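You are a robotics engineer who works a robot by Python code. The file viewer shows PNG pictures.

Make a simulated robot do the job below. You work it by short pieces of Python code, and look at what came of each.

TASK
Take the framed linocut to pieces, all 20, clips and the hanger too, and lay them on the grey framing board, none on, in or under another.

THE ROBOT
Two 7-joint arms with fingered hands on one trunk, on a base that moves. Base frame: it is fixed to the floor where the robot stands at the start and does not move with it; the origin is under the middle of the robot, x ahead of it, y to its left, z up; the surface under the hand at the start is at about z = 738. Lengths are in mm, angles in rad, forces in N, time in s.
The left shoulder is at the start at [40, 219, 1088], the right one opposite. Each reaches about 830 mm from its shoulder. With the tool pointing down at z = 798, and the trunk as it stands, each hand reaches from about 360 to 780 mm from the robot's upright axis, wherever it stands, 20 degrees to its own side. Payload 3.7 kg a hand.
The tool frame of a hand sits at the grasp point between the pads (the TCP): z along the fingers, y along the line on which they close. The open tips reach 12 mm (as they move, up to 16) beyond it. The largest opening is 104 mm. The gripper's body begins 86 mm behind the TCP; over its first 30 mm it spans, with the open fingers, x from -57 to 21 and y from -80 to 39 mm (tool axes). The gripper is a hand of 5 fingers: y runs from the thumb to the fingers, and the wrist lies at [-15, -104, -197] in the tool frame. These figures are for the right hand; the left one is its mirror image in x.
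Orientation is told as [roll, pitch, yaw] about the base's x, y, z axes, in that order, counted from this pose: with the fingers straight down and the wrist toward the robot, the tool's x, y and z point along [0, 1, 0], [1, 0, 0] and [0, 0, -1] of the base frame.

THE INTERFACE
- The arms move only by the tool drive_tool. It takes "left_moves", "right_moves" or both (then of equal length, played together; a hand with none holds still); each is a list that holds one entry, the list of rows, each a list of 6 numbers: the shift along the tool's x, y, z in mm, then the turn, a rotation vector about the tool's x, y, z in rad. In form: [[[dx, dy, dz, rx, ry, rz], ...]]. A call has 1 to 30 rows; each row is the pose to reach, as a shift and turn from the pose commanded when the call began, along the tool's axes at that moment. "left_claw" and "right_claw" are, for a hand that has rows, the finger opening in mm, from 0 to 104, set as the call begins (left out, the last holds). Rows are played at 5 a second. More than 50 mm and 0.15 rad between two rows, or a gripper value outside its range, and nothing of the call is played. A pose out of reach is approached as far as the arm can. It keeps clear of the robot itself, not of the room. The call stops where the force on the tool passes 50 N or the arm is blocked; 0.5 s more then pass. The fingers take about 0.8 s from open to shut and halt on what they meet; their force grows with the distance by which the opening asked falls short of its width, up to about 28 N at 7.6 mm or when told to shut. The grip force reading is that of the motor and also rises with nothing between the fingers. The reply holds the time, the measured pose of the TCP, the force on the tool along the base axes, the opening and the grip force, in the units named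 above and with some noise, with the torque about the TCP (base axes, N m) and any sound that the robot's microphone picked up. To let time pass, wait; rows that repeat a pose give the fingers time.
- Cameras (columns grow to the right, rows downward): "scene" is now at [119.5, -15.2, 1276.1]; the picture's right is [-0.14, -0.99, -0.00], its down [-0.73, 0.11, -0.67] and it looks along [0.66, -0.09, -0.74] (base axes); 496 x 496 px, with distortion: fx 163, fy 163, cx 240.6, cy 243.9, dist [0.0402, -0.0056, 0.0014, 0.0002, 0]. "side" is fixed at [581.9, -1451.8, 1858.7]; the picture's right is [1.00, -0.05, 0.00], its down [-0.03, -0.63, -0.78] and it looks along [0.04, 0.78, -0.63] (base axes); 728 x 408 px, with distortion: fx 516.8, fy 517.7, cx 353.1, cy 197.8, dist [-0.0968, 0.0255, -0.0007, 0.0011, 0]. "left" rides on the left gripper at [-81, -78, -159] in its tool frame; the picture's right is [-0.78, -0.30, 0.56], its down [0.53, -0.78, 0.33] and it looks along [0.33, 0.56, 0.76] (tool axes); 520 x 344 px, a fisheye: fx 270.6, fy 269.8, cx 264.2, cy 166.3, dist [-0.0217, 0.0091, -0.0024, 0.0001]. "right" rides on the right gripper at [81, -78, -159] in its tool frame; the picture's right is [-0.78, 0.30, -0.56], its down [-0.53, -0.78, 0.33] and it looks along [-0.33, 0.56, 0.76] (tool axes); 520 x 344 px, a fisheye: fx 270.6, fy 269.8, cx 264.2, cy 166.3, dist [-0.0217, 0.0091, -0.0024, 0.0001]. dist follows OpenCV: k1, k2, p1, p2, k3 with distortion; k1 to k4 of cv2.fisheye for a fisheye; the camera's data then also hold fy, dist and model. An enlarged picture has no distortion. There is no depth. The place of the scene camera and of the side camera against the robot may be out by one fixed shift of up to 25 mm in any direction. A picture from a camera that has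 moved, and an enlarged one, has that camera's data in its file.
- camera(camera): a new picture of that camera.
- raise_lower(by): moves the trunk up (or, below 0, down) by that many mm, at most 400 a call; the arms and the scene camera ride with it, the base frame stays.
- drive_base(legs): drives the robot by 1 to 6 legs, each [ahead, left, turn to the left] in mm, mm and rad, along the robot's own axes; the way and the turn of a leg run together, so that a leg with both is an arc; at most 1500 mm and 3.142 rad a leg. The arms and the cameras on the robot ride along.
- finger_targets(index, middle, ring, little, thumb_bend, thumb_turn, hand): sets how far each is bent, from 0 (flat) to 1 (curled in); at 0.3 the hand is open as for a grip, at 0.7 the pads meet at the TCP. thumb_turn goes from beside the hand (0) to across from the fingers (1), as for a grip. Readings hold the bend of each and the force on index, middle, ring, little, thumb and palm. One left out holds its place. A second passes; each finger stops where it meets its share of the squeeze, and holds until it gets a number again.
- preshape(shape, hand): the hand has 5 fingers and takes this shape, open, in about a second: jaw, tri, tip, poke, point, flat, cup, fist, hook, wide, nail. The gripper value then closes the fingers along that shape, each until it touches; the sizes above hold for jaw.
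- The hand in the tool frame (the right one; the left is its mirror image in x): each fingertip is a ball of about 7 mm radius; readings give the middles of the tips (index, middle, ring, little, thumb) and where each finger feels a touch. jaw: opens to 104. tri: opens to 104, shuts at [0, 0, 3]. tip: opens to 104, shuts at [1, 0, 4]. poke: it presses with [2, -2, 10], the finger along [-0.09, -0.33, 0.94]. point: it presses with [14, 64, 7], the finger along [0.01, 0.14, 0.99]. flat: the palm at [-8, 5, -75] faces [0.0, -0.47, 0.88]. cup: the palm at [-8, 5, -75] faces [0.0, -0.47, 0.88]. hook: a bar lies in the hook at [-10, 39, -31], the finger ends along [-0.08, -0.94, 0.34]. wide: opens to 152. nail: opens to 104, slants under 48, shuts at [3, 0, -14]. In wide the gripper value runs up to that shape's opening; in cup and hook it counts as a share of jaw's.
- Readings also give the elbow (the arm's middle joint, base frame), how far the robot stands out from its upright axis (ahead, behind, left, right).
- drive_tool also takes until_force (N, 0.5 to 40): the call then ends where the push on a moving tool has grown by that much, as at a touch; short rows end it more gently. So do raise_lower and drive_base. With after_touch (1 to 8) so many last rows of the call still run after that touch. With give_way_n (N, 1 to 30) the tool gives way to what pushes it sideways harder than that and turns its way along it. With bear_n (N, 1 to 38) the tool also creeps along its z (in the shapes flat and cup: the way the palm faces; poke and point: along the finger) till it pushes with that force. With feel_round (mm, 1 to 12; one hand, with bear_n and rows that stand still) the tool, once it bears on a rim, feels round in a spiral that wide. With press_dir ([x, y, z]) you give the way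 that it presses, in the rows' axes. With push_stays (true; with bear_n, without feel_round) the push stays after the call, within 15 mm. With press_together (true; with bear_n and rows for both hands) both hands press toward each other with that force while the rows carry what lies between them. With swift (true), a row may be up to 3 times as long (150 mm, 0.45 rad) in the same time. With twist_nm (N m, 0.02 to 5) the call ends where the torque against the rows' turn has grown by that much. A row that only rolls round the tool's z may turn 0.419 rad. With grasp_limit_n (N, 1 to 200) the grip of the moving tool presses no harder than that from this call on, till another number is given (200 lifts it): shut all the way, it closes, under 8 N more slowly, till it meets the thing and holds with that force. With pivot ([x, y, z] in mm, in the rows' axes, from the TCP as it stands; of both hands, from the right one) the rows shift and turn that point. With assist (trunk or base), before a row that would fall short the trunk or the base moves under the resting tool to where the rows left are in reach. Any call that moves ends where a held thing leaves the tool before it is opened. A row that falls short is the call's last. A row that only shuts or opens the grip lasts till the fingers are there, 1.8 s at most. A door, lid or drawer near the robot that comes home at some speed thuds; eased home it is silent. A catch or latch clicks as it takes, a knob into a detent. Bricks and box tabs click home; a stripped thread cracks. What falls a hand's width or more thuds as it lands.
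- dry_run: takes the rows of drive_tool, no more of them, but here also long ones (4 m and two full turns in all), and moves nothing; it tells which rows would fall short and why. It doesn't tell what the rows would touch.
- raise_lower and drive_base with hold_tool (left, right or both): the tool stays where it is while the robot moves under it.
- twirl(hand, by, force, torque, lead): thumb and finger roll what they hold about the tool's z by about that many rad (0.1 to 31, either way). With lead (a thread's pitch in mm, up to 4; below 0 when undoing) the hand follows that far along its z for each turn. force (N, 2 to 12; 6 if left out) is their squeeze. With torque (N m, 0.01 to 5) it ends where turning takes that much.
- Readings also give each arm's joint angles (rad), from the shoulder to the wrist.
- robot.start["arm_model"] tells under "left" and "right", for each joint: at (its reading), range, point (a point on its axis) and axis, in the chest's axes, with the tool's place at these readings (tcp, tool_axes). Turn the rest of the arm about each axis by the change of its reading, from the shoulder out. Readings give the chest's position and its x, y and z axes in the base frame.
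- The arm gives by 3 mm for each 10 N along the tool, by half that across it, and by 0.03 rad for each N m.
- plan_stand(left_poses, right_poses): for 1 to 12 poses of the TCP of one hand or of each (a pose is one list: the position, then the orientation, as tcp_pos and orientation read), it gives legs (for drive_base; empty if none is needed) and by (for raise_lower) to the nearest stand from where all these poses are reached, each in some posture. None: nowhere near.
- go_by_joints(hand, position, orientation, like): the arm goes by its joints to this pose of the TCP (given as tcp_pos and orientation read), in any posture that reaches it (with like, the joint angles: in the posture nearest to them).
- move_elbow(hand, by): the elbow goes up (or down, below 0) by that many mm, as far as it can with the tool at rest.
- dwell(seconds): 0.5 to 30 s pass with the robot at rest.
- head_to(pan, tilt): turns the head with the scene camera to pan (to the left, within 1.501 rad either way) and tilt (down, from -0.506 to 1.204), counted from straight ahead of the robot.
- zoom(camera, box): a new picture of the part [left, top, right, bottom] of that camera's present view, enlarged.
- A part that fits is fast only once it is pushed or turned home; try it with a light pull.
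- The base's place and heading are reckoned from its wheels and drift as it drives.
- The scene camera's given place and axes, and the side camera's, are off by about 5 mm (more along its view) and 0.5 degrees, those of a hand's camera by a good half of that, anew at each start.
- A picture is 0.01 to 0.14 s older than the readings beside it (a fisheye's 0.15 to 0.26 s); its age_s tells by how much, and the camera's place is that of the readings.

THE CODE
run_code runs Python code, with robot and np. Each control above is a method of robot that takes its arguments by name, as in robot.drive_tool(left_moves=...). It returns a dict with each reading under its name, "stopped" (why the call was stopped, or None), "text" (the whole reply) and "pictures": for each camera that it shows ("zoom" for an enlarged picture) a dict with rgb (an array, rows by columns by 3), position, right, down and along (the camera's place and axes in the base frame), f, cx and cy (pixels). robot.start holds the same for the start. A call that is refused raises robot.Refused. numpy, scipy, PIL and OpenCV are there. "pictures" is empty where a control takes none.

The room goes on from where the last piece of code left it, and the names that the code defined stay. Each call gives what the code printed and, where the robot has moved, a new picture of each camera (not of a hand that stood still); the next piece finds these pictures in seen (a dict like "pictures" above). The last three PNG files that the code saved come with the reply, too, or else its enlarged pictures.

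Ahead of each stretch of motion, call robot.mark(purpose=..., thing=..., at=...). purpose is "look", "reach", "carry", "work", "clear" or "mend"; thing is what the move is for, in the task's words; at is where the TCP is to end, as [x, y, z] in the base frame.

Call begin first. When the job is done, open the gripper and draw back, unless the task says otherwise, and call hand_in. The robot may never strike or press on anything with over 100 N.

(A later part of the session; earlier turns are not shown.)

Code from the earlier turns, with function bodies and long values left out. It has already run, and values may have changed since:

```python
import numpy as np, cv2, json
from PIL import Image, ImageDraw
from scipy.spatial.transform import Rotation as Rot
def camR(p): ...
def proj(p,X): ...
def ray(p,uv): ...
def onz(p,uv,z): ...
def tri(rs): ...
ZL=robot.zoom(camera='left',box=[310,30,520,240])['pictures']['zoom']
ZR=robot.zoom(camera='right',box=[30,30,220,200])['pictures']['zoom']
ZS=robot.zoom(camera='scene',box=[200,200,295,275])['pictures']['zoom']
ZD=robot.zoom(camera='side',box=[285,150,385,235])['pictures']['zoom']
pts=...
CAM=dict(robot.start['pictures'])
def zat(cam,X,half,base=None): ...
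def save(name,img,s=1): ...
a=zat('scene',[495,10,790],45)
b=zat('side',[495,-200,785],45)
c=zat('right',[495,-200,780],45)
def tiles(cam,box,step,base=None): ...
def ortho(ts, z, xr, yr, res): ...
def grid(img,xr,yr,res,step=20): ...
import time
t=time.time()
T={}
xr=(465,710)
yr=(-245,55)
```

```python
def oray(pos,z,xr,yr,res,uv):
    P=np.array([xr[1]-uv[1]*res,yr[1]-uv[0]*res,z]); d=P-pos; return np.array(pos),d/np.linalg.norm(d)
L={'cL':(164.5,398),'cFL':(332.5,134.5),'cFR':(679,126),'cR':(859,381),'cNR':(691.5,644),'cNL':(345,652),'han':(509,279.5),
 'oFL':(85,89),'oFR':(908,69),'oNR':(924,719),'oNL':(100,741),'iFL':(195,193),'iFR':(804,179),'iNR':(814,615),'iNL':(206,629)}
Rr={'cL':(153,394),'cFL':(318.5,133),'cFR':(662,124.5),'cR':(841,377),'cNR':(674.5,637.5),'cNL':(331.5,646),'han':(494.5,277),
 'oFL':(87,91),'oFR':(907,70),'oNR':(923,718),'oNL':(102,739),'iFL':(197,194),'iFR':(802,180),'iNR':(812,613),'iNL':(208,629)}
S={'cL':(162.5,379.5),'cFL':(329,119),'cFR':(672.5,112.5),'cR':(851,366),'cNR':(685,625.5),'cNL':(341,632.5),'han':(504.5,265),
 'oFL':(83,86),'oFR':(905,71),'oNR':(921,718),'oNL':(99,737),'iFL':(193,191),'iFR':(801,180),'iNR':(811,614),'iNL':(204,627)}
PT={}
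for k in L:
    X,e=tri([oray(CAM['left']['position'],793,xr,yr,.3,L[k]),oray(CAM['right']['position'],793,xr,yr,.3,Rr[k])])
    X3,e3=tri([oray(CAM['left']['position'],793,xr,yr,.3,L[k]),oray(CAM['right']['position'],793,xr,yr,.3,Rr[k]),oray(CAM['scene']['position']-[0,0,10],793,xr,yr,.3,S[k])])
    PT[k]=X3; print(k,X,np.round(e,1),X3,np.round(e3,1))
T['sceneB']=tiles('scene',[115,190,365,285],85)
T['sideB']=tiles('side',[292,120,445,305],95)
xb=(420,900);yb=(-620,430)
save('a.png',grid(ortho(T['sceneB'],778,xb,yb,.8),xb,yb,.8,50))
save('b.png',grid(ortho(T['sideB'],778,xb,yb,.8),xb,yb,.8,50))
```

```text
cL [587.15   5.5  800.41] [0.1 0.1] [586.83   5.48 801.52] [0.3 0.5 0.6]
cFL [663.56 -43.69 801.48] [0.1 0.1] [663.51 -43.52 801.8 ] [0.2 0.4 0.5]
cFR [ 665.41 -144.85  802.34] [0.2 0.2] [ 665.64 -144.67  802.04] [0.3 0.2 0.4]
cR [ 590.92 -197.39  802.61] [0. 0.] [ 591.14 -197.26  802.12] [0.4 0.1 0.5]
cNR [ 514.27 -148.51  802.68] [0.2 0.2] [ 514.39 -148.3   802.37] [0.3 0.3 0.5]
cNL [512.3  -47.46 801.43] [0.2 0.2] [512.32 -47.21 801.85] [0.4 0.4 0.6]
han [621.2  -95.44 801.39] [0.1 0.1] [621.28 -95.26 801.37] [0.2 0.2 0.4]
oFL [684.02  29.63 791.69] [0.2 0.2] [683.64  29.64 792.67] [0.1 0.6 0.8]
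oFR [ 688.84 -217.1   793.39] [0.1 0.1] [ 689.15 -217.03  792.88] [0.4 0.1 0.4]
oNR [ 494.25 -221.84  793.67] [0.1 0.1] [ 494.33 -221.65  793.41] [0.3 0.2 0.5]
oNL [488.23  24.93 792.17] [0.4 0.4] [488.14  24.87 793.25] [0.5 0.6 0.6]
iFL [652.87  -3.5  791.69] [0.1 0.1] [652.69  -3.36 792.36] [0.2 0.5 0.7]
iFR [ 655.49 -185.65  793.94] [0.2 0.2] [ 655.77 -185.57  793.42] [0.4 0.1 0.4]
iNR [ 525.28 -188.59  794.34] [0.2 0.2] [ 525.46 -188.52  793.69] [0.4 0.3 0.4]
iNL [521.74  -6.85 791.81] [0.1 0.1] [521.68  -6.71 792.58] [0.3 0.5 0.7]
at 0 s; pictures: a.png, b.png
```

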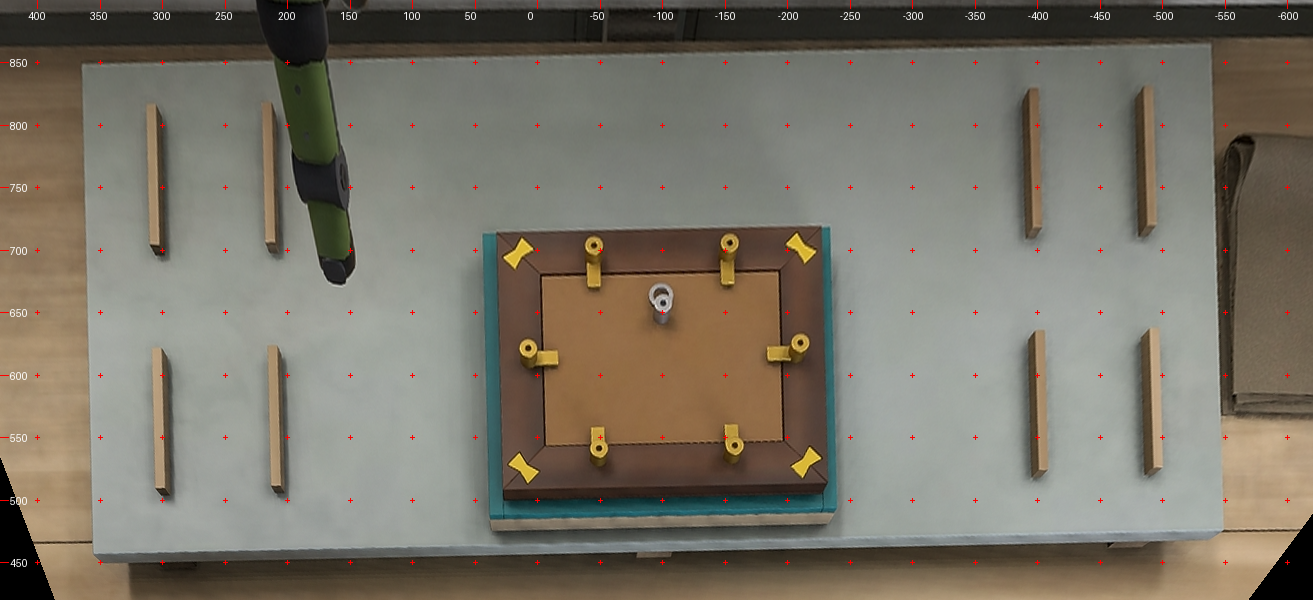

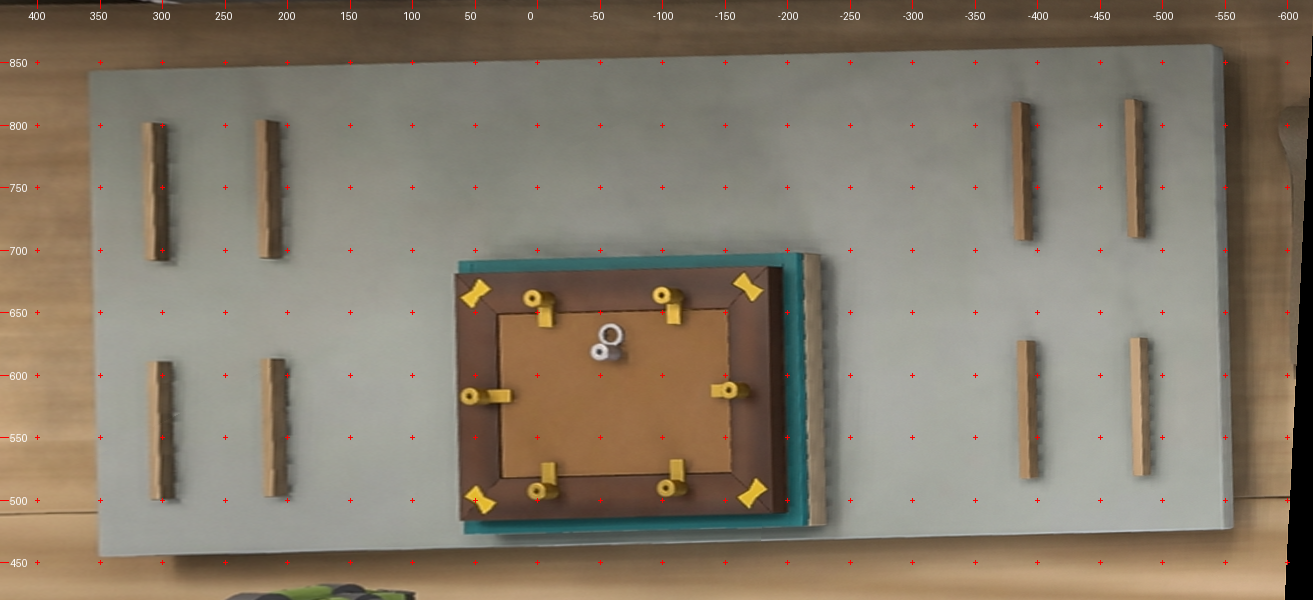

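```python
from scipy.spatial.transform import Slerp
R0=np.array([[0,1,0],[1,0,0],[0,0,-1.]]).T
def Rof(rpy): return Rot.from_euler('xyz',rpy).as_matrix()@R0
def rpyof(R): return Rot.from_matrix(R@R0.T).as_euler('xyz')
def Ry(deg,pitch=0,roll=0): # yaw in degrees; pitch, roll applied before the yaw
    return Rof(np.radians([roll,pitch,deg]))
ST={k:v for k,v in robot.start.items()}
CR={'left':Rof([0,0,0]),'right':Rof([0,0,0])}
def ang(A,B): return np.linalg.norm(Rot.from_matrix(A.T@B).as_rotvec())
def upd(r):
    for k,v in r.items():
        if k!='pictures': ST[k]=v
    for k,v in r.get('pictures',{}).items():
        if k!='zoom': CAM[k]=v
    for h in CR:
        Rm=Rof(ST[h+'_orientation'])
        if ang(Rm,CR[h])>0.04: CR[h]=Rm
    return r
def P(h): return np.array(ST[h+'_tcp_pos'],float)
def RM(h): return Rof(ST[h+'_orientation'])
def rel(h,poses,p0=None):
    p0=P(h) if p0 is None else p0; Ra=CR[h]
    return [[float(a) for a in (*(Ra.T@(np.array(p)-p0)),*Rot.from_matrix(Ra.T@R).as_rotvec())] for p,R in poses]
def plan(h,wps,v=40,w=0.12,n=None,rnd=25):
    # wps: list of (pos,R or None); rounded polyline, eased at both ends
    ps=[P(h)];Rs=[CR[h]]
    for p,R in wps: ps.append(np.array(p,float)); Rs.append(Rs[-1] if R is None else R)
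    cost=[max(np.linalg.norm(ps[i+1]-ps[i])/v,ang(Rs[i],Rs[i+1])/w,1e-3) for i in range(len(wps))]
    s=np.concatenate([[0],np.cumsum(cost)]); sl=Slerp(s,Rot.from_matrix(Rs)); ps=np.array(ps)
    N=n or max(2,int(np.ceil(s[-1]+1.5)))
    u=np.arange(1,N+1)/N; a=min(0.5,1.5/N); vm=1/(1-a)
    e=np.where(u<a,vm*u*u/(2*a),np.where(u>1-a,1-vm*(1-u)**2/(2*a),vm*(u-a/2)))*s[-1]
    e=np.clip(e,0,s[-1])
    return [(np.array([np.interp(t,s,ps[:,k]) for k in range(3)]),sl(t).as_matrix()) for t in e]
def show(hs=('left','right')):
    if isinstance(hs,str): hs=(hs,)
    for h in hs:
        print(' ',h,'p',P(h),'rpy°',np.degrees(ST[h+'_orientation']).round(1),'F',ST[h+'_ft_force'],'open',ST[h+'_opening'],'grip',ST[h+'_gripper_force'],'ff',ST[h+'_finger forces'])
def drive(L=None,Rr=None,lc=None,rc=None,quiet=False,**kw):
    a={}
    if L is not None: a['left_moves']=[rel('left',L)]
    if Rr is not None: a['right_moves']=[rel('right',Rr)]
    if lc is not None: a['left_claw']=float(lc)
    if rc is not None: a['right_claw']=float(rc)
    r=robot.drive_tool(**a,**kw)
    if L is not None: CR['left']=L[-1][1]
    if Rr is not None: CR['right']=Rr[-1][1]
    upd(r)
    extra=[l for l in r['text'].split('\n') if not any(l.startswith(k) for k in ('left_','right_','clock','trunk travel','robot x','stands out','chest','head pan'))]
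    if not quiet:
        print('t',ST['clock'],'stopped',r['stopped'],extra); show([h for h,m in (('left',L),('right',Rr)) if m is not None])
    return r
def mv(h,wps,claw=None,v=40,w=0.12,n=None,**kw):
    p=plan(h,wps,v,w,n)
    return drive(L=p,lc=claw,**kw) if h=='left' else drive(Rr=p,rc=claw,**kw)
def mv2(wl,wr,lc=None,rc=None,v=40,w=0.12,**kw):
    n=max(len(plan('left',wl,v,w)),len(plan('right',wr,v,w)))
    return drive(L=plan('left',wl,v,w,n),Rr=plan('right',wr,v,w,n),lc=lc,rc=rc,**kw)
def rowsH(h,poses,claw=None,**kw):
    poses=[(p,CR[h] if R is None else R) for p,R in poses]
    return drive(L=poses,lc=claw,**kw) if h=='left' else drive(Rr=poses,rc=claw,**kw)
def dry(L=None,Rr=None):
    a={}
    if L: a['left_moves']=[rel('left',L)]
    if Rr: a['right_moves']=[rel('right',Rr)]
    return robot.dry_run(**a)['text']
for nm,p in (('cR',PT['cR']),('cFR',PT['cFR']),('cNR',PT['cNR']),('put',[500,-330,780]),('far',[800,-95,785]),('Rfar',[762,-436,790]),('Rnear',[572,-440,790])):
    print(nm,dry(Rr=[(np.array(p)+[0,0,50],Ry(45)),(np.array(p,float),Ry(45))]))
for nm,p in (('cL',PT['cL']),('cFL',PT['cFL']),('cNL',PT['cNL']),('mid',[588,-70,804]),('put',[490,135,780]),('Lfar',[748,259,790])):
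    print(nm,dry(L=[(np.array(p)+[0,0,50],Ry(-45)),(np.array(p,float),Ry(-45))]))
print(onz(CAM['scene'],(240,317),748),onz(CAM['scene'],(232,362),250))
```

```text
cR right hand would fall short: row 1, 2 (row 1: joint 7 at its end (1 is at the shoulder); short by 68.0 mm and 0.192 rad; another posture of the arm reaches the last pose; with assist the robot looks for a place from which the rows are in reach)
right fingertips at the last pose, as now bent (base frame): [[626.0, -151.0, 800.0], [639.0, -162.0, 799.0], [651.0, -174.0, 803.0], [660.0, -186.0, 822.0], [547.0, -238.0, 800.0]]
cFR right hand would fall short: row 1, 2 (row 1: joint 7 at its end (1 is at the shoulder); short by 89.0 mm and 0.209 rad; another posture of the arm reaches the last pose; with assist the robot looks for a place from which the rows are in reach)
right fingertips at the last pose, as now bent (base frame): [[700.0, -98.0, 799.0], [713.0, -110.0, 798.0], [725.0, -122.0, 802.0], [734.0, -134.0, 821.0], [622.0, -185.0, 800.0]]
cNR every row is in reach
right fingertips at the last pose, as now bent (base frame): [[549.0, -102.0, 800.0], [562.0, -113.0, 799.0], [574.0, -125.0, 803.0], [583.0, -137.0, 822.0], [471.0, -189.0, 801.0]]
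put right hand would fall short: row 1, 2 (row 1: joint 7 at its end (1 is at the shoulder); short by 96.0 mm and 0.297 rad; another posture of the arm reaches the last pose; with assist the robot looks for a place from which the rows are in reach)
right fingertips at the last pose, as now bent (base frame): [[535.0, -284.0, 777.0], [547.0, -295.0, 776.0], [560.0, -307.0, 780.0], [569.0, -319.0, 799.0], [456.0, -371.0, 778.0]]
far right hand would fall short: row 1, 2 (row 1: joint 7 at its end (1 is at the shoulder); short by 182.0 mm and 0.297 rad; no clear posture reaches the last pose from here; it does with the base 200.0 mm ahead and 0.0 to the left; with assist the robot looks for a place from which the rows are in reach)
right fingertips at the last pose, as now bent (base frame): [[835.0, -49.0, 782.0], [847.0, -60.0, 781.0], [860.0, -72.0, 785.0], [869.0, -84.0, 804.0], [756.0, -136.0, 783.0]]
Rfar right hand would fall short: row 1, 2 (row 1: joint 7 at its end (1 is at the shoulder); short by 267.0 mm and 0.471 rad; no clear posture reaches the last pose from here; it does with the base 200.0 mm ahead and 0.0 to the left; with assist the robot looks for a place from which the rows are in reach)
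right fingertips at the last pose, as now bent (base frame): [[797.0, -390.0, 787.0], [809.0, -401.0, 786.0], [822.0, -413.0, 790.0], [831.0, -425.0, 809.0], [718.0, -477.0, 788.0]]
Rnear right hand would fall short: row 1, 2 (row 1: joint 7 at its end (1 is at the shoulder); short by 172.0 mm and 0.419 rad; another posture of the arm reaches the last pose; with assist the robot looks for a place from which the rows are in reach)
right fingertips at the last pose, as now bent (base frame): [[607.0, -394.0, 787.0], [619.0, -405.0, 786.0], [632.0, -417.0, 790.0], [641.0, -429.0, 809.0], [528.0, -481.0, 788.0]]
cL every row is in reach
left fingertips at the last pose, as now bent (base frame): [[621.0, -38.0, 800.0], [634.0, -27.0, 799.0], [646.0, -16.0, 803.0], [655.0, -3.0, 822.0], [542.0, 49.0, 801.0]]
cFL every row is in reach
left fingertips at the last pose, as now bent (base frame): [[698.0, -87.0, 800.0], [710.0, -76.0, 799.0], [723.0, -65.0, 803.0], [732.0, -52.0, 822.0], [619.0, 0.0, 801.0]]
cNL every row is in reach
left fingertips at the last pose, as now bent (base frame): [[546.0, -91.0, 800.0], [559.0, -80.0, 799.0], [572.0, -69.0, 803.0], [580.0, -56.0, 822.0], [468.0, -4.0, 801.0]]
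mid every row is in reach
left fingertips at the last pose, as now bent (base frame): [[622.0, -114.0, 802.0], [635.0, -103.0, 801.0], [648.0, -91.0, 805.0], [656.0, -79.0, 824.0], [544.0, -27.0, 803.0]]
put every row is in reach
left fingertips at the last pose, as now bent (base frame): [[524.0, 91.0, 778.0], [537.0, 102.0, 777.0], [550.0, 114.0, 781.0], [558.0, 126.0, 800.0], [446.0, 178.0, 779.0]]
Lfar left hand would fall short: row 1, 2 (row 1: the arm is stretched; short by 44.0 mm and 0.087 rad; no clear posture reaches the last pose from here; it does with the base 100.0 mm ahead and 0.0 to the left; with assist the robot looks for a place from which the rows are in reach)
left fingertips at the last pose, as now bent (base frame): [[782.0, 215.0, 788.0], [795.0, 226.0, 787.0], [808.0, 238.0, 791.0], [816.0, 250.0, 810.0], [704.0, 302.0, 789.0]]
[292.01 -37.55 748.  ] [247.68  11.38 250.  ]
at 0 s; pictures: scene, side
```

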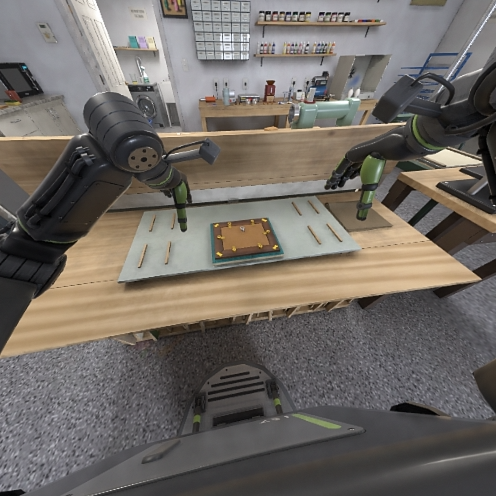

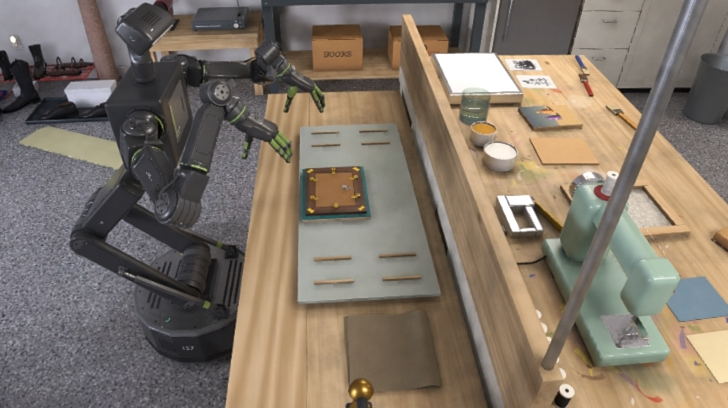

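```python
from scipy.optimize import least_squares
AM=robot.start['arm_model']
def fk(h,q,chest=None):
    m=AM[h]; Rc=np.eye(3); tc=np.zeros(3); pts=[]
    for i in range(7):
        a=np.array(m['axis'][i]); a=a/np.linalg.norm(a); p=np.array(m['point'][i])
        pts.append(Rc@p+tc)
        Ri=Rot.from_rotvec(a*(q[i]-m['at'][i])).as_matrix()
        tc=Rc@(p-Ri@p)+tc; Rc=Rc@Ri
    tcp=Rc@np.array(m['tcp'])+tc; Rt=Rc@np.array(m['tool_axes']).T
    cp=np.array(ST['chest position'] if chest is None else chest); CA=np.array(ST['chest axes']).T
    return CA@tcp+cp, CA@Rt, np.array(pts)@CA.T+cp
def ik(h,p,R,q0,chest=None,wq=0.3):
    rg=np.array(AM[h]['range']); q0=np.clip(q0,rg[:,0]+.03,rg[:,1]-.03)
    def f(q):
        a,B,_=fk(h,q,chest); return np.concatenate([a-p,200*Rot.from_matrix(R.T@B).as_rotvec(),wq*(q-q0)])
    s=least_squares(f,q0,bounds=(rg[:,0]+.02,rg[:,1]-.02)); return s.x,np.linalg.norm(s.fun[:6])
for h in ('left','right'):
    a,B,pp=fk(h,ST[h+'_joint angles']); print(h,a,P(h),np.degrees(rpyof(B)),pp[3])
qL,e=ik('left',np.array([591,197,860.]),Ry(-45),np.array(ST['left_joint angles'])); print(qL,e,fk('left',qL)[2])
rng=np.random.default_rng(0); rg=np.array(AM['right']['range'])
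sols=[]
for i in range(40):
    q,e=ik('right',np.array([591,-197,860.]),Ry(45),rng.uniform(rg[:,0],rg[:,1]),wq=0.05)
    if e<1: sols.append((q,fk('right',q)[2][3],np.min(np.minimum(q-rg[:,0],rg[:,1]-q))))
for q,el,mg in sorted(sols,key=lambda s:-s[2]): print(q,el,round(mg,2))
```

```text
left [ 489.13   80.86 1000.63] [492.7  79.6 999.3] [ 0.03 -0.02 -0.04] [ 332.08  328.4  1026.67]
right [ 401.91 -280.35 1064.69] [ 404.8 -281.5 1065. ] [-0.06  0.1   0.01] [ 205.21 -489.47 1062.65]
[ 1.    0.61 -0.68  1.4   1.18 -1.34 -0.31] 0.001320979808123925 [[  39.8   150.6  1087.49]
 [  39.79  219.1  1087.46]
 [ 105.84  273.2  1045.33]
 [ 274.13  389.24  956.29]
 [ 362.84  363.57  981.56]
 [ 527.8   281.49 1057.27]
 [ 551.18  258.08 1013.28]]
[ 1.5   0.79 -1.55  1.4   1.66 -0.9  -0.23] [ 275.74 -431.44 1070.04] 1.02
[ 1.33  0.78 -1.28  1.4   1.52 -1.03 -0.23] [ 274.08 -427.55 1035.34] 0.98
[ 1.11  0.69 -0.91  1.4   1.31 -1.22 -0.26] [ 273.33 -409.55  986.24] 0.79
[ 0.9   0.47 -0.42  1.4   0.99 -1.5  -0.39] [ 276.48 -354.76  924.32] 0.51
[ 0.88  0.41 -0.34  1.4   0.92 -1.55 -0.43] [ 277.82 -339.62  914.67] 0.45
[ 0.85  0.32 -0.2   1.4  -2.34  1.63  2.65] [ 280.45 -313.81  902.68] 0.36
[ 0.86  0.36 -0.27  1.4  -2.28  1.6   2.68] [ 279.16 -326.56  908.04] 0.32
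[ 0.84  0.2  -0.05  1.4   0.65 -1.72 -0.59] [ 284.01 -280.86  893.64] 0.29
[ 0.84  0.04  0.15  1.4  -2.71  1.81  2.4 ] [ 289.84 -235.03  891.91] 0.15
[ 1.39  0.79 -1.38  1.4  -1.57  0.98  2.91] [ 274.66 -429.64 1047.83] 0.09
[ 2.01 -0.33  2.44  1.4  -1.45 -1.09 -1.87] [ 322.43 -129.85 1202.16] 0.08
[-1.12  2.55  0.66  1.4  -0.62  0.47  2.53] [ 288.97 -387.16 1191.09] 0.02
[-1.13  2.53  0.69  1.4  -0.67  0.48  2.56] [ 288.26 -390.67 1186.95] 0.02
[ 0.86 -0.05  0.27  1.4  -2.84  1.84  2.31] [ 293.36 -209.45  896.1 ] 0.02
[-1.13  2.53  0.69  1.4   2.47 -0.48 -0.58] [ 288.2  -390.77 1186.92] 0.02
[ 2.05 -0.27  2.55  1.4  -1.54 -1.01 -1.88] [ 321.23 -145.79 1215.63] 0.02
[ 2.05 -0.27  2.55  1.4   1.61  1.01  1.27] [ 321.28 -145.94 1215.61] 0.02
[ 2.05  0.56 -2.55  1.4  -0.5   0.45  2.45] [ 290.48 -379.3  1199.49] 0.02
[ 2.05  0.56 -2.55  1.4  -0.5   0.45  2.45] [ 290.48 -379.3  1199.49] 0.02
[ 1.95 -0.38  2.32  1.4   1.78  1.17  1.29] [ 323.42 -114.73 1185.78] 0.02
[ 1.95 -0.38  2.33  1.4  -1.37 -1.17 -1.85] [ 323.36 -114.71 1185.94] 0.02
at 0 s; pictures: none, as the robot has not moved
```

```python
a=robot.zoom(camera='side',box=[60,130,300,380])['pictures']['zoom']
b=robot.zoom(camera='scene',box=[130,290,350,440])['pictures']['zoom']
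save('a.png',a['rgb'],1.6);save('b.png',b['rgb'],1.8)
for z in (0,100,200): print(z,onz(CAM['scene'],(240,323),z))
for ch in ([0,0],[100,-96],[130,-96]):
    chest=np.array([ch[0],ch[1],1087.]); print('stand',ch)
    for h,p,y in (('right',[514,-148,804],45),('right',[666,-145,804],45),('right',[762,-436,790],45),('right',[762,-436,790],0),('right',[800,-95,790],45),('right',[490,-290,780],45),('right',[490,-290,780],0),('right',[505,-96,800],0),('right',[588,-205,800],90),('left',[748,259,790],0),('left',[480,100,780],-45)):
        q,e=ik(h,np.array(p,float),Ry(y),qL,chest); print('  ',h,p,y,round(e,1),q)
```

```text
0 [495.42 -63.45   0.  ]
100 [465.96 -59.67 100.  ]
200 [436.5  -55.89 200.  ]
stand [0, 0]
   right [514, -148, 804] 45 0.0 [ 0.77  0.66 -0.71  1.75  1.04 -1.27 -0.07]
   right [666, -145, 804] 45 0.0 [ 1.12  0.31 -0.75  0.86  1.12 -1.16 -0.52]
   right [762, -436, 790] 45 85.0 [ 1.33  0.44 -0.54  0.13  1.25 -0.94 -1.34]
   right [762, -436, 790] 0 43.5 [ 1.34  0.4  -0.99  0.13  1.28 -0.68 -0.39]
   right [800, -95, 790] 45 69.7 [ 1.37 -0.01 -1.22  0.13  1.66 -0.71 -0.85]
   right [490, -290, 780] 45 0.0 [ 0.57  0.97 -0.55  1.7   1.34 -1.13 -0.41]
   right [490, -290, 780] 0 0.0 [ 0.39  0.8  -0.37  1.96  0.61 -1.37  0.54]
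   right [505, -96, 800] 0 0.0 [ 0.69  0.36 -0.74  1.9   0.29 -1.67  0.8 ]
   right [588, -205, 800] 90 0.0 [ 1.12  0.4  -0.67  0.78  1.41 -1.61 -1.39]
   left [748, 259, 790] 0 3.5 [ 1.37  0.14 -0.93  0.13  0.97 -0.79 -0.04]
   left [480, 100, 780] -45 0.0 [ 0.69  0.59 -0.76  1.87  0.88 -1.28  0.07]
stand [100, -96]
   right [514, -148, 804] 45 0.0 [ 0.65  0.53 -0.8   2.12  0.75 -1.45  0.29]
   right [666, -145, 804] 45 0.0 [ 0.93  0.36 -0.82  1.47  0.9  -1.26 -0.03]
   right [762, -436, 790] 45 0.0 [ 1.23  0.46 -0.6   0.4   1.28 -1.23 -1.1 ]
   right [762, -436, 790] 0 0.0 [ 0.97  0.61 -0.66  1.06  0.77 -1.11  0.19]
   right [800, -95, 790] 45 7.5 [ 1.35 -0.18 -0.76  0.13  1.1  -0.89 -0.67]
   right [490, -290, 780] 45 0.0 [ 0.41  1.03 -0.61  2.19  1.05 -1.1   0.07]
   right [490, -290, 780] 0 0.0 [ 0.22  0.64 -0.44  2.36  0.32 -1.66  0.73]
   right [505, -96, 800] 0 0.0 [ 0.61  0.15 -0.96  2.08  0.05 -1.94  0.98]
   right [588, -205, 800] 90 0.0 [ 0.88  0.53 -0.75  1.5   1.44 -1.48 -0.89]
   left [748, 259, 790] 0 0.0 [ 0.93  0.66 -0.64  1.13  0.79 -1.12  0.19]
   left [480, 100, 780] -45 0.0 [ 0.38  1.06 -0.6   2.23  1.04 -1.09  0.09]
stand [130, -96]
   right [514, -148, 804] 45 0.0 [ 0.6   0.55 -0.8   2.23  0.71 -1.49  0.34]
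   right [666, -145, 804] 45 0.0 [ 0.87  0.4  -0.82  1.61  0.87 -1.3   0.05]
   right [762, -436, 790] 45 0.0 [ 1.05  0.61 -0.59  0.79  1.31 -1.26 -0.91]
   right [762, -436, 790] 0 0.0 [ 0.87  0.68 -0.61  1.25  0.75 -1.16  0.25]
   right [800, -95, 790] 45 0.0 [ 1.19 -0.01 -0.85  0.62  1.   -1.03 -0.38]
   right [490, -290, 780] 45 0.0 [ 0.35  1.12 -0.62  2.3   1.01 -1.04  0.15]
   right [490, -290, 780] 0 0.0 [ 0.12  0.63 -0.4   2.46  0.28 -1.69  0.73]
   right [505, -96, 800] 0 0.0 [ 0.7   0.22 -1.12  2.17  0.16 -1.99  1.19]
   right [588, -205, 800] 90 0.0 [ 0.83  0.59 -0.76  1.65  1.44 -1.46 -0.82]
   left [748, 259, 790] 0 0.0 [ 0.83  0.72 -0.59  1.31  0.77 -1.17  0.25]
   left [480, 100, 780] -45 0.0 [ 0.33  1.15 -0.63  2.33  1.   -1.02  0.18]
at 0 s; pictures: a.png, b.png
```

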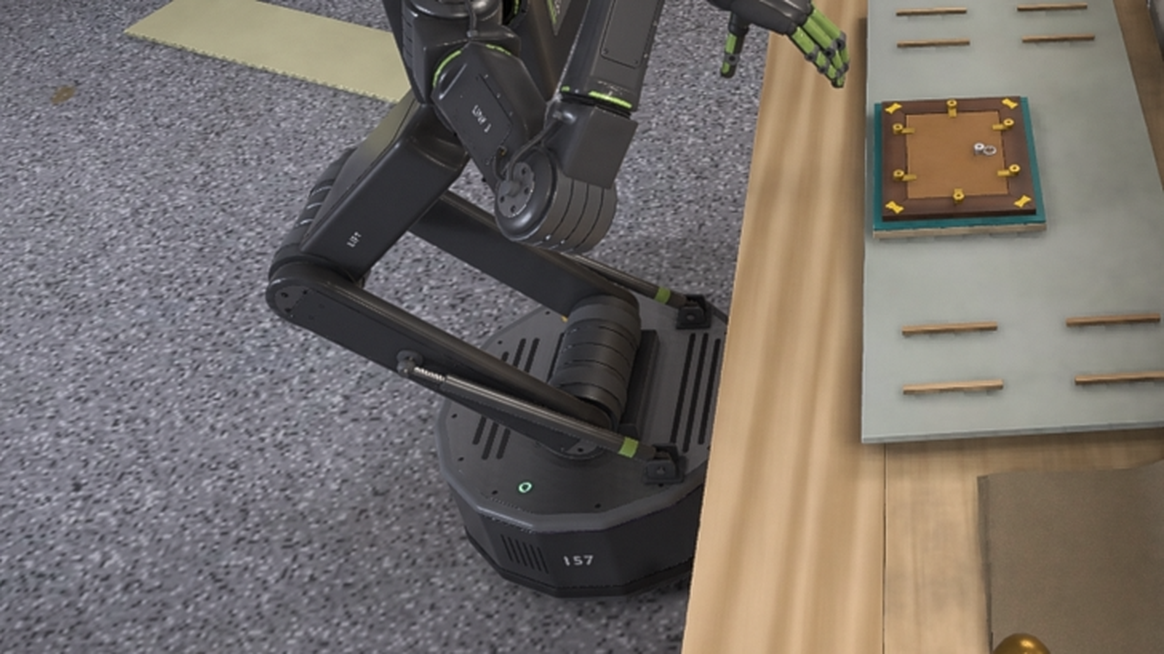

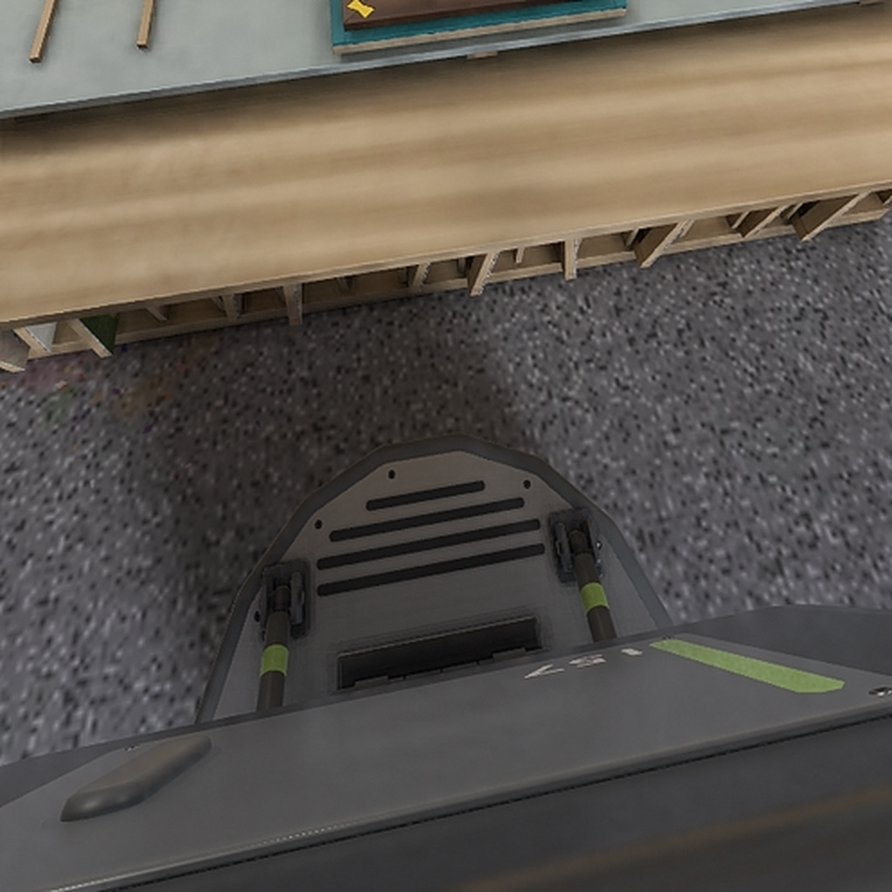

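```python
robot.mark(purpose='reach',thing='framed linocut',at=[580,-20,999])
r=upd(robot.drive_base(legs=[[90,-94,0]])); print(r['text'])
tgt=np.array([585,-225,940.])
q,e=ik('right',tgt,Ry(45),np.array([1.1,0.7,-0.9,1.6,1.2,-1.3,-0.2])); print(q,e)
robot.mark(purpose='reach',thing='right clip',at=tgt.tolist())
r=upd(robot.go_by_joints(hand='right',position=tgt.tolist(),orientation=[0,0,float(np.radians(45))],like=q.tolist())); CR['right']=Ry(45)
print(r['text'])
```

```text
clock: 1.7
left_tcp_pos: [582.1, -17.4, 999.5]
left_orientation: [0.003, 0.003, -0.002]
left_ft_force: [0.3, 0.0, -0.1]
left_ft_torque: [-0.02, 0.01, 0.01]
left_opening: 103.6
left_gripper_force: 0.0
left_shape: jaw
left_bend: [0.3, 0.3, 0.3, 0.3, 0.3, 0.97]
left_finger forces: [0.0, 0.1, 0.0, 0.0, 0.0, 0.1]
left_fingertips: [[-5.8, 58.1, 2.6], [11.0, 59.8, 3.8], [28.1, 59.9, 0.5], [42.4, 57.2, -18.3], [0.3, -58.9, 2.0]]
left_joint angles: [1.325, 0.398, -0.885, 1.92, 0.831, -1.983, 1.065]
left_elbow: [423.3, 231.5, 1026.1]
right_tcp_pos: [494.9, -378.7, 1062.7]
right_orientation: [0.002, 0.004, 0.001]
right_ft_force: [-0.4, 0.0, -0.4]
right_ft_torque: [-0.02, -0.01, 0.0]
right_opening: 103.6
right_gripper_force: 0.2
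right_shape: jaw
right_bend: [0.3, 0.3, 0.3, 0.3, 0.3, 0.97]
right_finger forces: [0.1, 0.1, 0.1, 0.0, 0.0, 0.1]
right_fingertips: [[6.1, 57.7, 3.2], [-10.3, 58.7, 3.7], [-27.7, 58.2, -0.3], [-42.9, 56.7, -19.4], [0.2, -59.0, 2.7]]
right_joint angles: [1.318, 1.052, -0.545, 2.169, -1.806, 1.948, -2.285]
right_elbow: [295.5, -587.2, 1061.6]
trunk travel left (down, up): [-325.0, 146.0]
robot x, y, heading: [93.6, -97.7, -0.001]
stands out: [568.0, 386.0, 399.0, 570.0]
chest position: [92.8, -98.5, 1087.6]
chest axes: [[1.0, -0.0002, -0.0024], [0.0002, 1.0, 0.0019], [0.0024, -0.0019, 1.0]]
head pan, tilt: [-0.141, 0.833]
[ 1.15  0.72 -0.84  1.87  1.25 -1.44  0.18] 0.0003370427204554967
clock: 8.8
left_tcp_pos: [582.1, -16.1, 1000.5]
left_orientation: [0.001, 0.001, -0.002]
left_ft_force: [0.3, -0.3, 0.3]
left_ft_torque: [0.01, 0.03, -0.01]
left_opening: 103.6
left_gripper_force: 0.1
left_shape: jaw
left_bend: [0.3, 0.3, 0.3, 0.3, 0.3, 0.97]
left_finger forces: [0.0, 0.0, 0.0, 0.0, 0.0, 0.0]
left_fingertips: [[-5.8, 58.1, 2.6], [11.0, 59.8, 3.8], [28.1, 59.9, 0.5], [42.4, 57.2, -18.3], [0.3, -58.9, 2.0]]
left_joint angles: [1.326, 0.398, -0.883, 1.92, 0.831, -1.984, 1.066]
left_elbow: [423.3, 231.5, 1026.1]
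right_tcp_pos: [584.9, -225.9, 941.1]
right_orientation: [0.001, 0.002, 0.784]
right_ft_force: [0.1, -1.3, -0.1]
right_ft_torque: [-0.01, 0.03, 0.0]
right_opening: 103.7
right_gripper_force: 0.0
right_shape: jaw
right_bend: [0.3, 0.3, 0.3, 0.3, 0.3, 0.97]
right_finger forces: [0.0, 0.1, 0.0, 0.1, 0.1, 0.1]
right_fingertips: [[6.1, 57.7, 3.2], [-10.3, 58.7, 3.7], [-27.7, 58.2, -0.3], [-42.9, 56.7, -19.4], [0.2, -59.0, 2.7]]
right_joint angles: [1.155, 0.721, -0.834, 1.881, 1.255, -1.449, 0.185]
right_elbow: [360.6, -511.7, 998.5]
trunk travel left (down, up): [-325.0, 146.0]
robot x, y, heading: [93.6, -97.7, -0.001]
stands out: [576.0, 387.0, 400.0, 496.0]
chest position: [92.8, -96.3, 1086.9]
chest axes: [[1.0, 0.0, -0.0022], [0.0, 1.0, 0.0005], [0.0022, -0.0005, 1.0]]
head pan, tilt: [-0.141, 0.833]
at 9 s; pictures: scene, right, left, side
```

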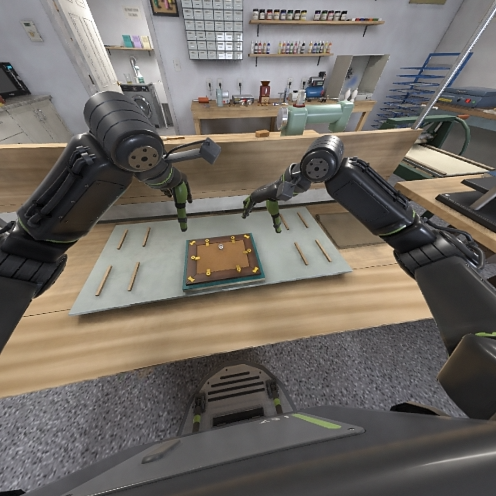

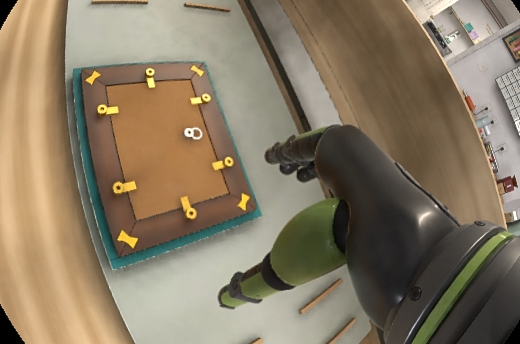

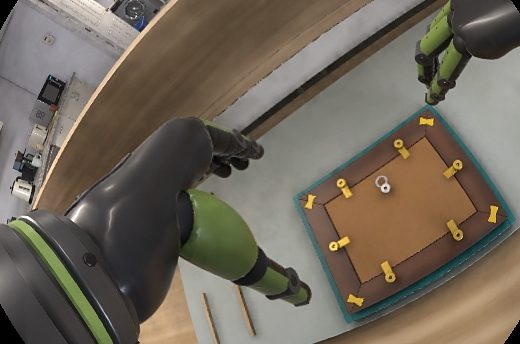

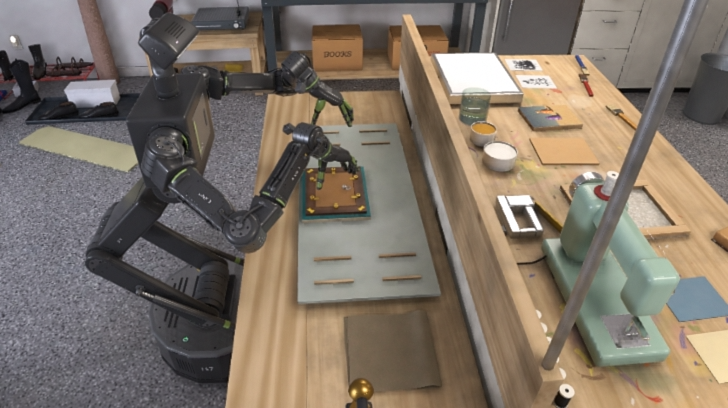

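```python
robot.mark(purpose='reach',thing='right clip',at=[591,-197,805])
for h in ('right','left'):
    r=upd(robot.preshape(shape='tip',hand=h)); print(h,r[h+'_fingertips'],r[h+'_opening'],r[h+'_bend'])
def cams(*cs):
    for c in cs or ('scene','left','right','side'): CAM[c]=robot.camera(camera=c)['pictures'][c]
cams()
def boxof(cam,Ps,m=6):
    uv=proj(CAM[cam],np.array(Ps)); H,W=CAM[cam]['rgb'].shape[:2]
    return [max(0,uv[:,0].min()-m),max(0,uv[:,1].min()-m),min(W,uv[:,0].max()+m),min(H,uv[:,1].max()+m)]
FC=[PT[k] for k in ('oFL','oFR','oNR','oNL')]
T['left']=tiles('left',boxof('left',FC),110);T['right']=tiles('right',boxof('right',FC),110);T['scene']=tiles('scene',boxof('scene',FC),50)
save('a.png',grid(ortho(T['scene'],803,xr,yr,.3),xr,yr,.3))
save('b.png',grid(ortho(T['left'],793,xr,yr,.3),xr,yr,.3))
save('c.png',grid(ortho(T['right'],793,xr,yr,.3),xr,yr,.3))
```

```text
right [[-0.2, 57.7, 2.4], [-9.4, -2.7, -42.2], [-24.5, -6.8, -51.4], [-36.2, -9.0, -54.5], [0.2, -59.0, 2.7]] 97.8 [0.31, 0.9, 0.93, 0.92, 0.33, 0.97]
left [[-0.8, 58.2, 2.7], [9.6, -4.3, -45.1], [24.8, -7.1, -52.9], [36.5, -8.1, -55.7], [0.3, -58.9, 2.0]] 98.4 [0.31, 0.92, 0.94, 0.93, 0.3, 0.97]
at 20 s; pictures: scene, right, left, side, a.png, b.png, c.png
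```

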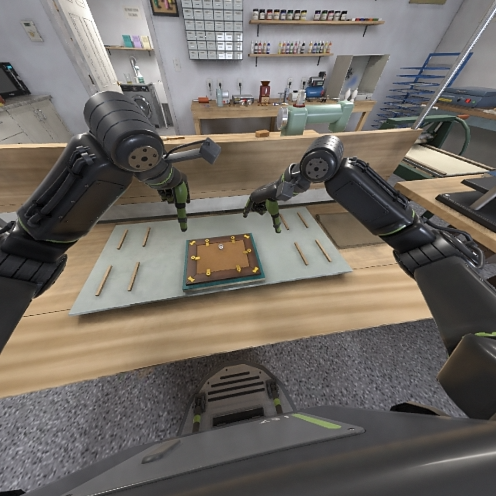

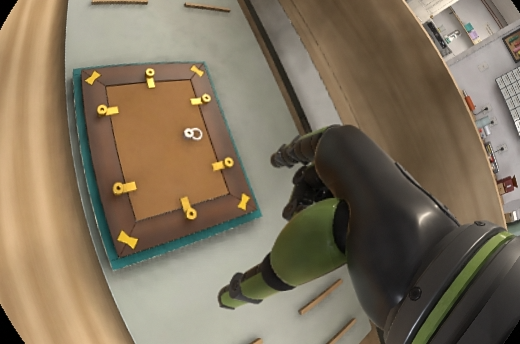

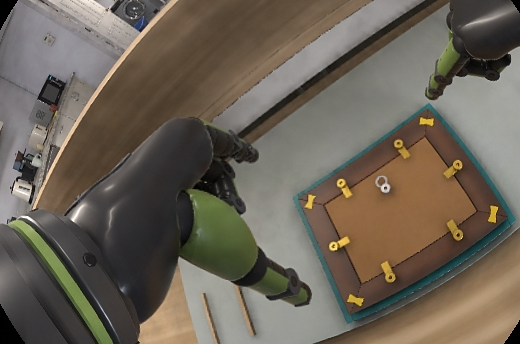

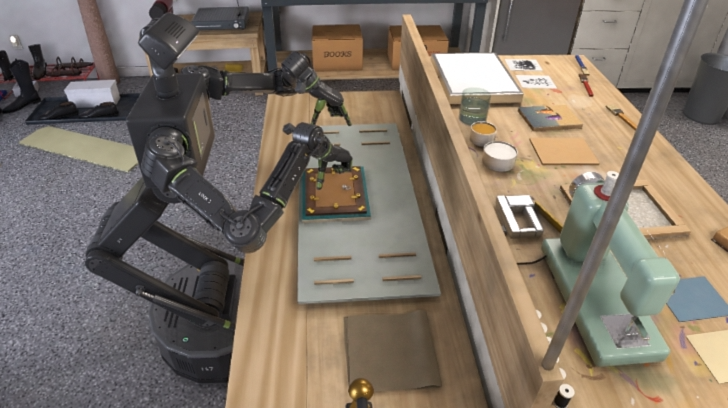

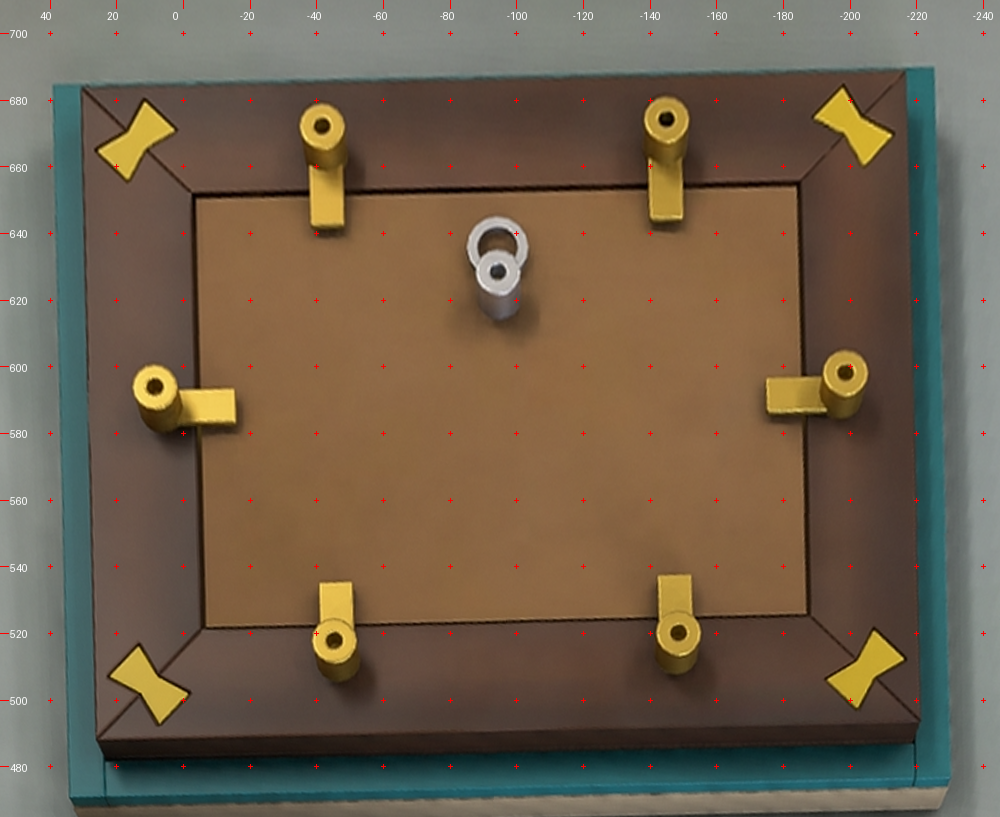

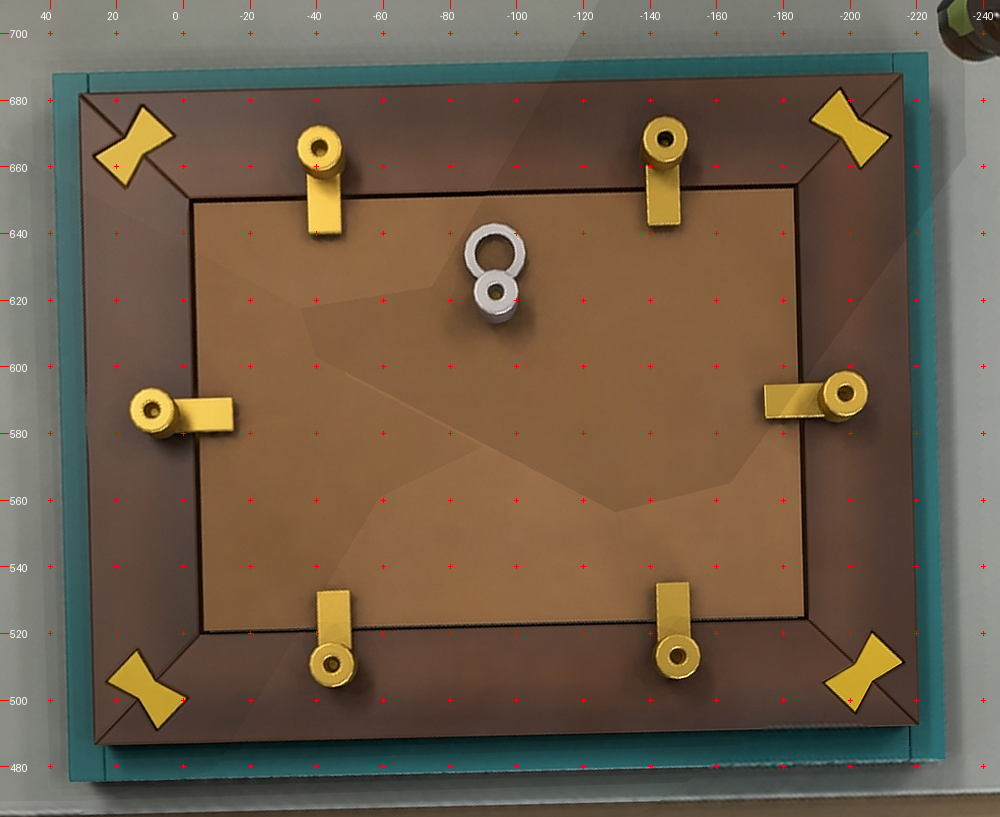

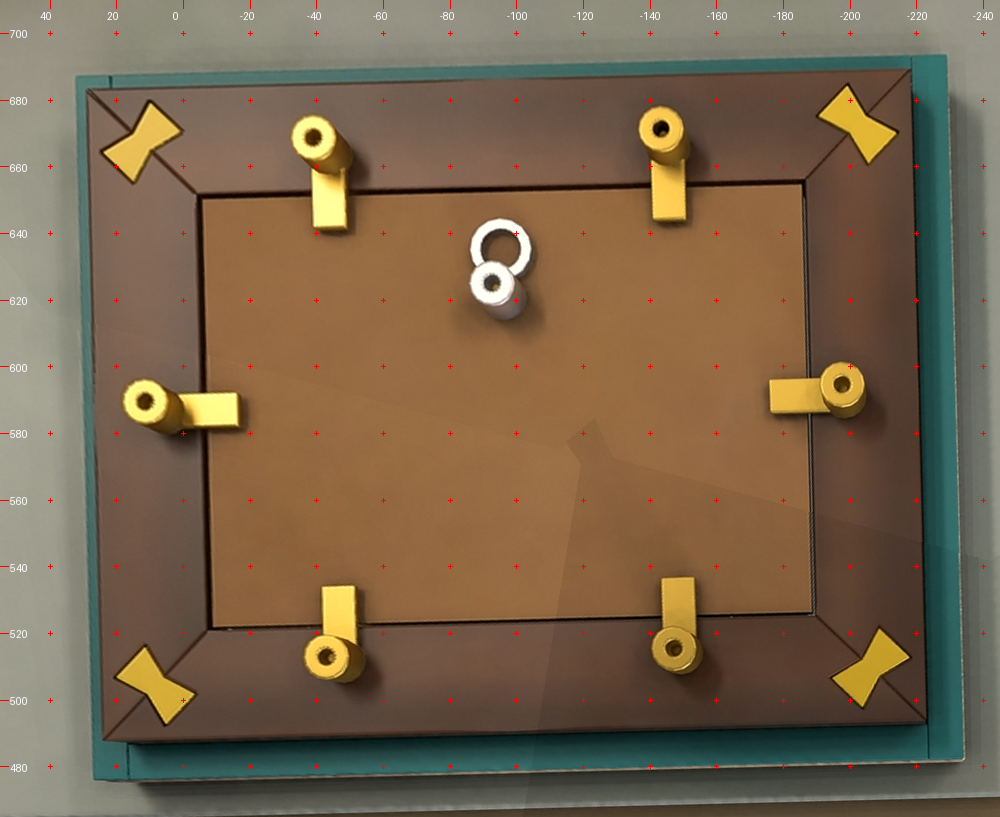

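```python
robot.mark(purpose='reach',thing='right clip',at=[591,-197.5,805])
print(dry(L=[([580,-72,830],Ry(-45)),([580,-72,804],Ry(-45))],Rr=[([591,-197.5,830],Ry(45)),([591,-197.5,804],Ry(45))]))
r=mv2([([580,-72,825],Ry(-45))],[([591,-197.5,825],Ry(45))],lc=0,rc=27)
print(ST['left_fingertips'],ST['right_fingertips'])
def hz(h,X,half=40,name='a.png',s=1.6,marks=()):
    cams(h); z=zat(h,X,half); im=Image.fromarray(z['rgb']).resize((int(z['rgb'].shape[1]*s),int(z['rgb'].shape[0]*s)),Image.LANCZOS); d=ImageDraw.Draw(im)
    for m in marks:
        u,v=(proj(z,m)[0]+.5)*s-.5; d.line([(u-6,v),(u+6,v)],fill=(255,0,0)); d.line([(u,v-6),(u,v+6)],fill=(255,0,0))
    im.save(name); return z
def tips(h): return np.array(ST[h+'_fingertips'])@RM(h).T+P(h)
z=hz('right',[591,-197.5,810],40,marks=[PT['cR'],tips('right')[0],tips('right')[4]])
```

```text
every row is in reach
left fingertips at the last pose, as now bent (base frame): [[619.0, -113.0, 802.0], [583.0, -63.0, 851.0], [591.0, -49.0, 860.0], [598.0, -41.0, 866.0], [536.0, -29.0, 802.0]]
right fingertips at the last pose, as now bent (base frame): [[632.0, -157.0, 802.0], [594.0, -207.0, 851.0], [604.0, -221.0, 859.0], [611.0, -230.0, 865.0], [549.0, -241.0, 802.0]]
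t 24.6 stopped None ["left joints allow a turn about the tool's z of: [2.967, -2.793]", "right joints allow a turn about the tool's z of: [2.793, -2.967]"]
  left p [577.7 -72.1 826.4] rpy° [  0.1   0.1 -44.9] F [-0.2, -0.2, 0.3] open 13.6 grip 0.2 ff [0.0, 0.0, 0.0, 0.0, 0.0, 0.0]
  right p [ 591.2 -198.5  825.9] rpy° [ 0.1  0.1 44.9] F [0.1, 0.5, -0.1] open 26.5 grip 0.1 ff [0.1, 0.0, 0.0, 0.1, 0.0, 0.0]
[[-1.4, 10.4, 4.4], [9.0, -3.8, -46.8], [24.8, -6.8, -55.8], [35.9, -7.7, -61.8], [0.3, -18.3, 2.9]] [[0.3, 19.3, 3.8], [-9.0, -4.3, -47.0], [-24.6, -6.8, -54.3], [-36.6, -7.3, -61.9], [-0.1, -21.2, 2.3]]
at 25 s; pictures: scene, right, left, side, a.png
```

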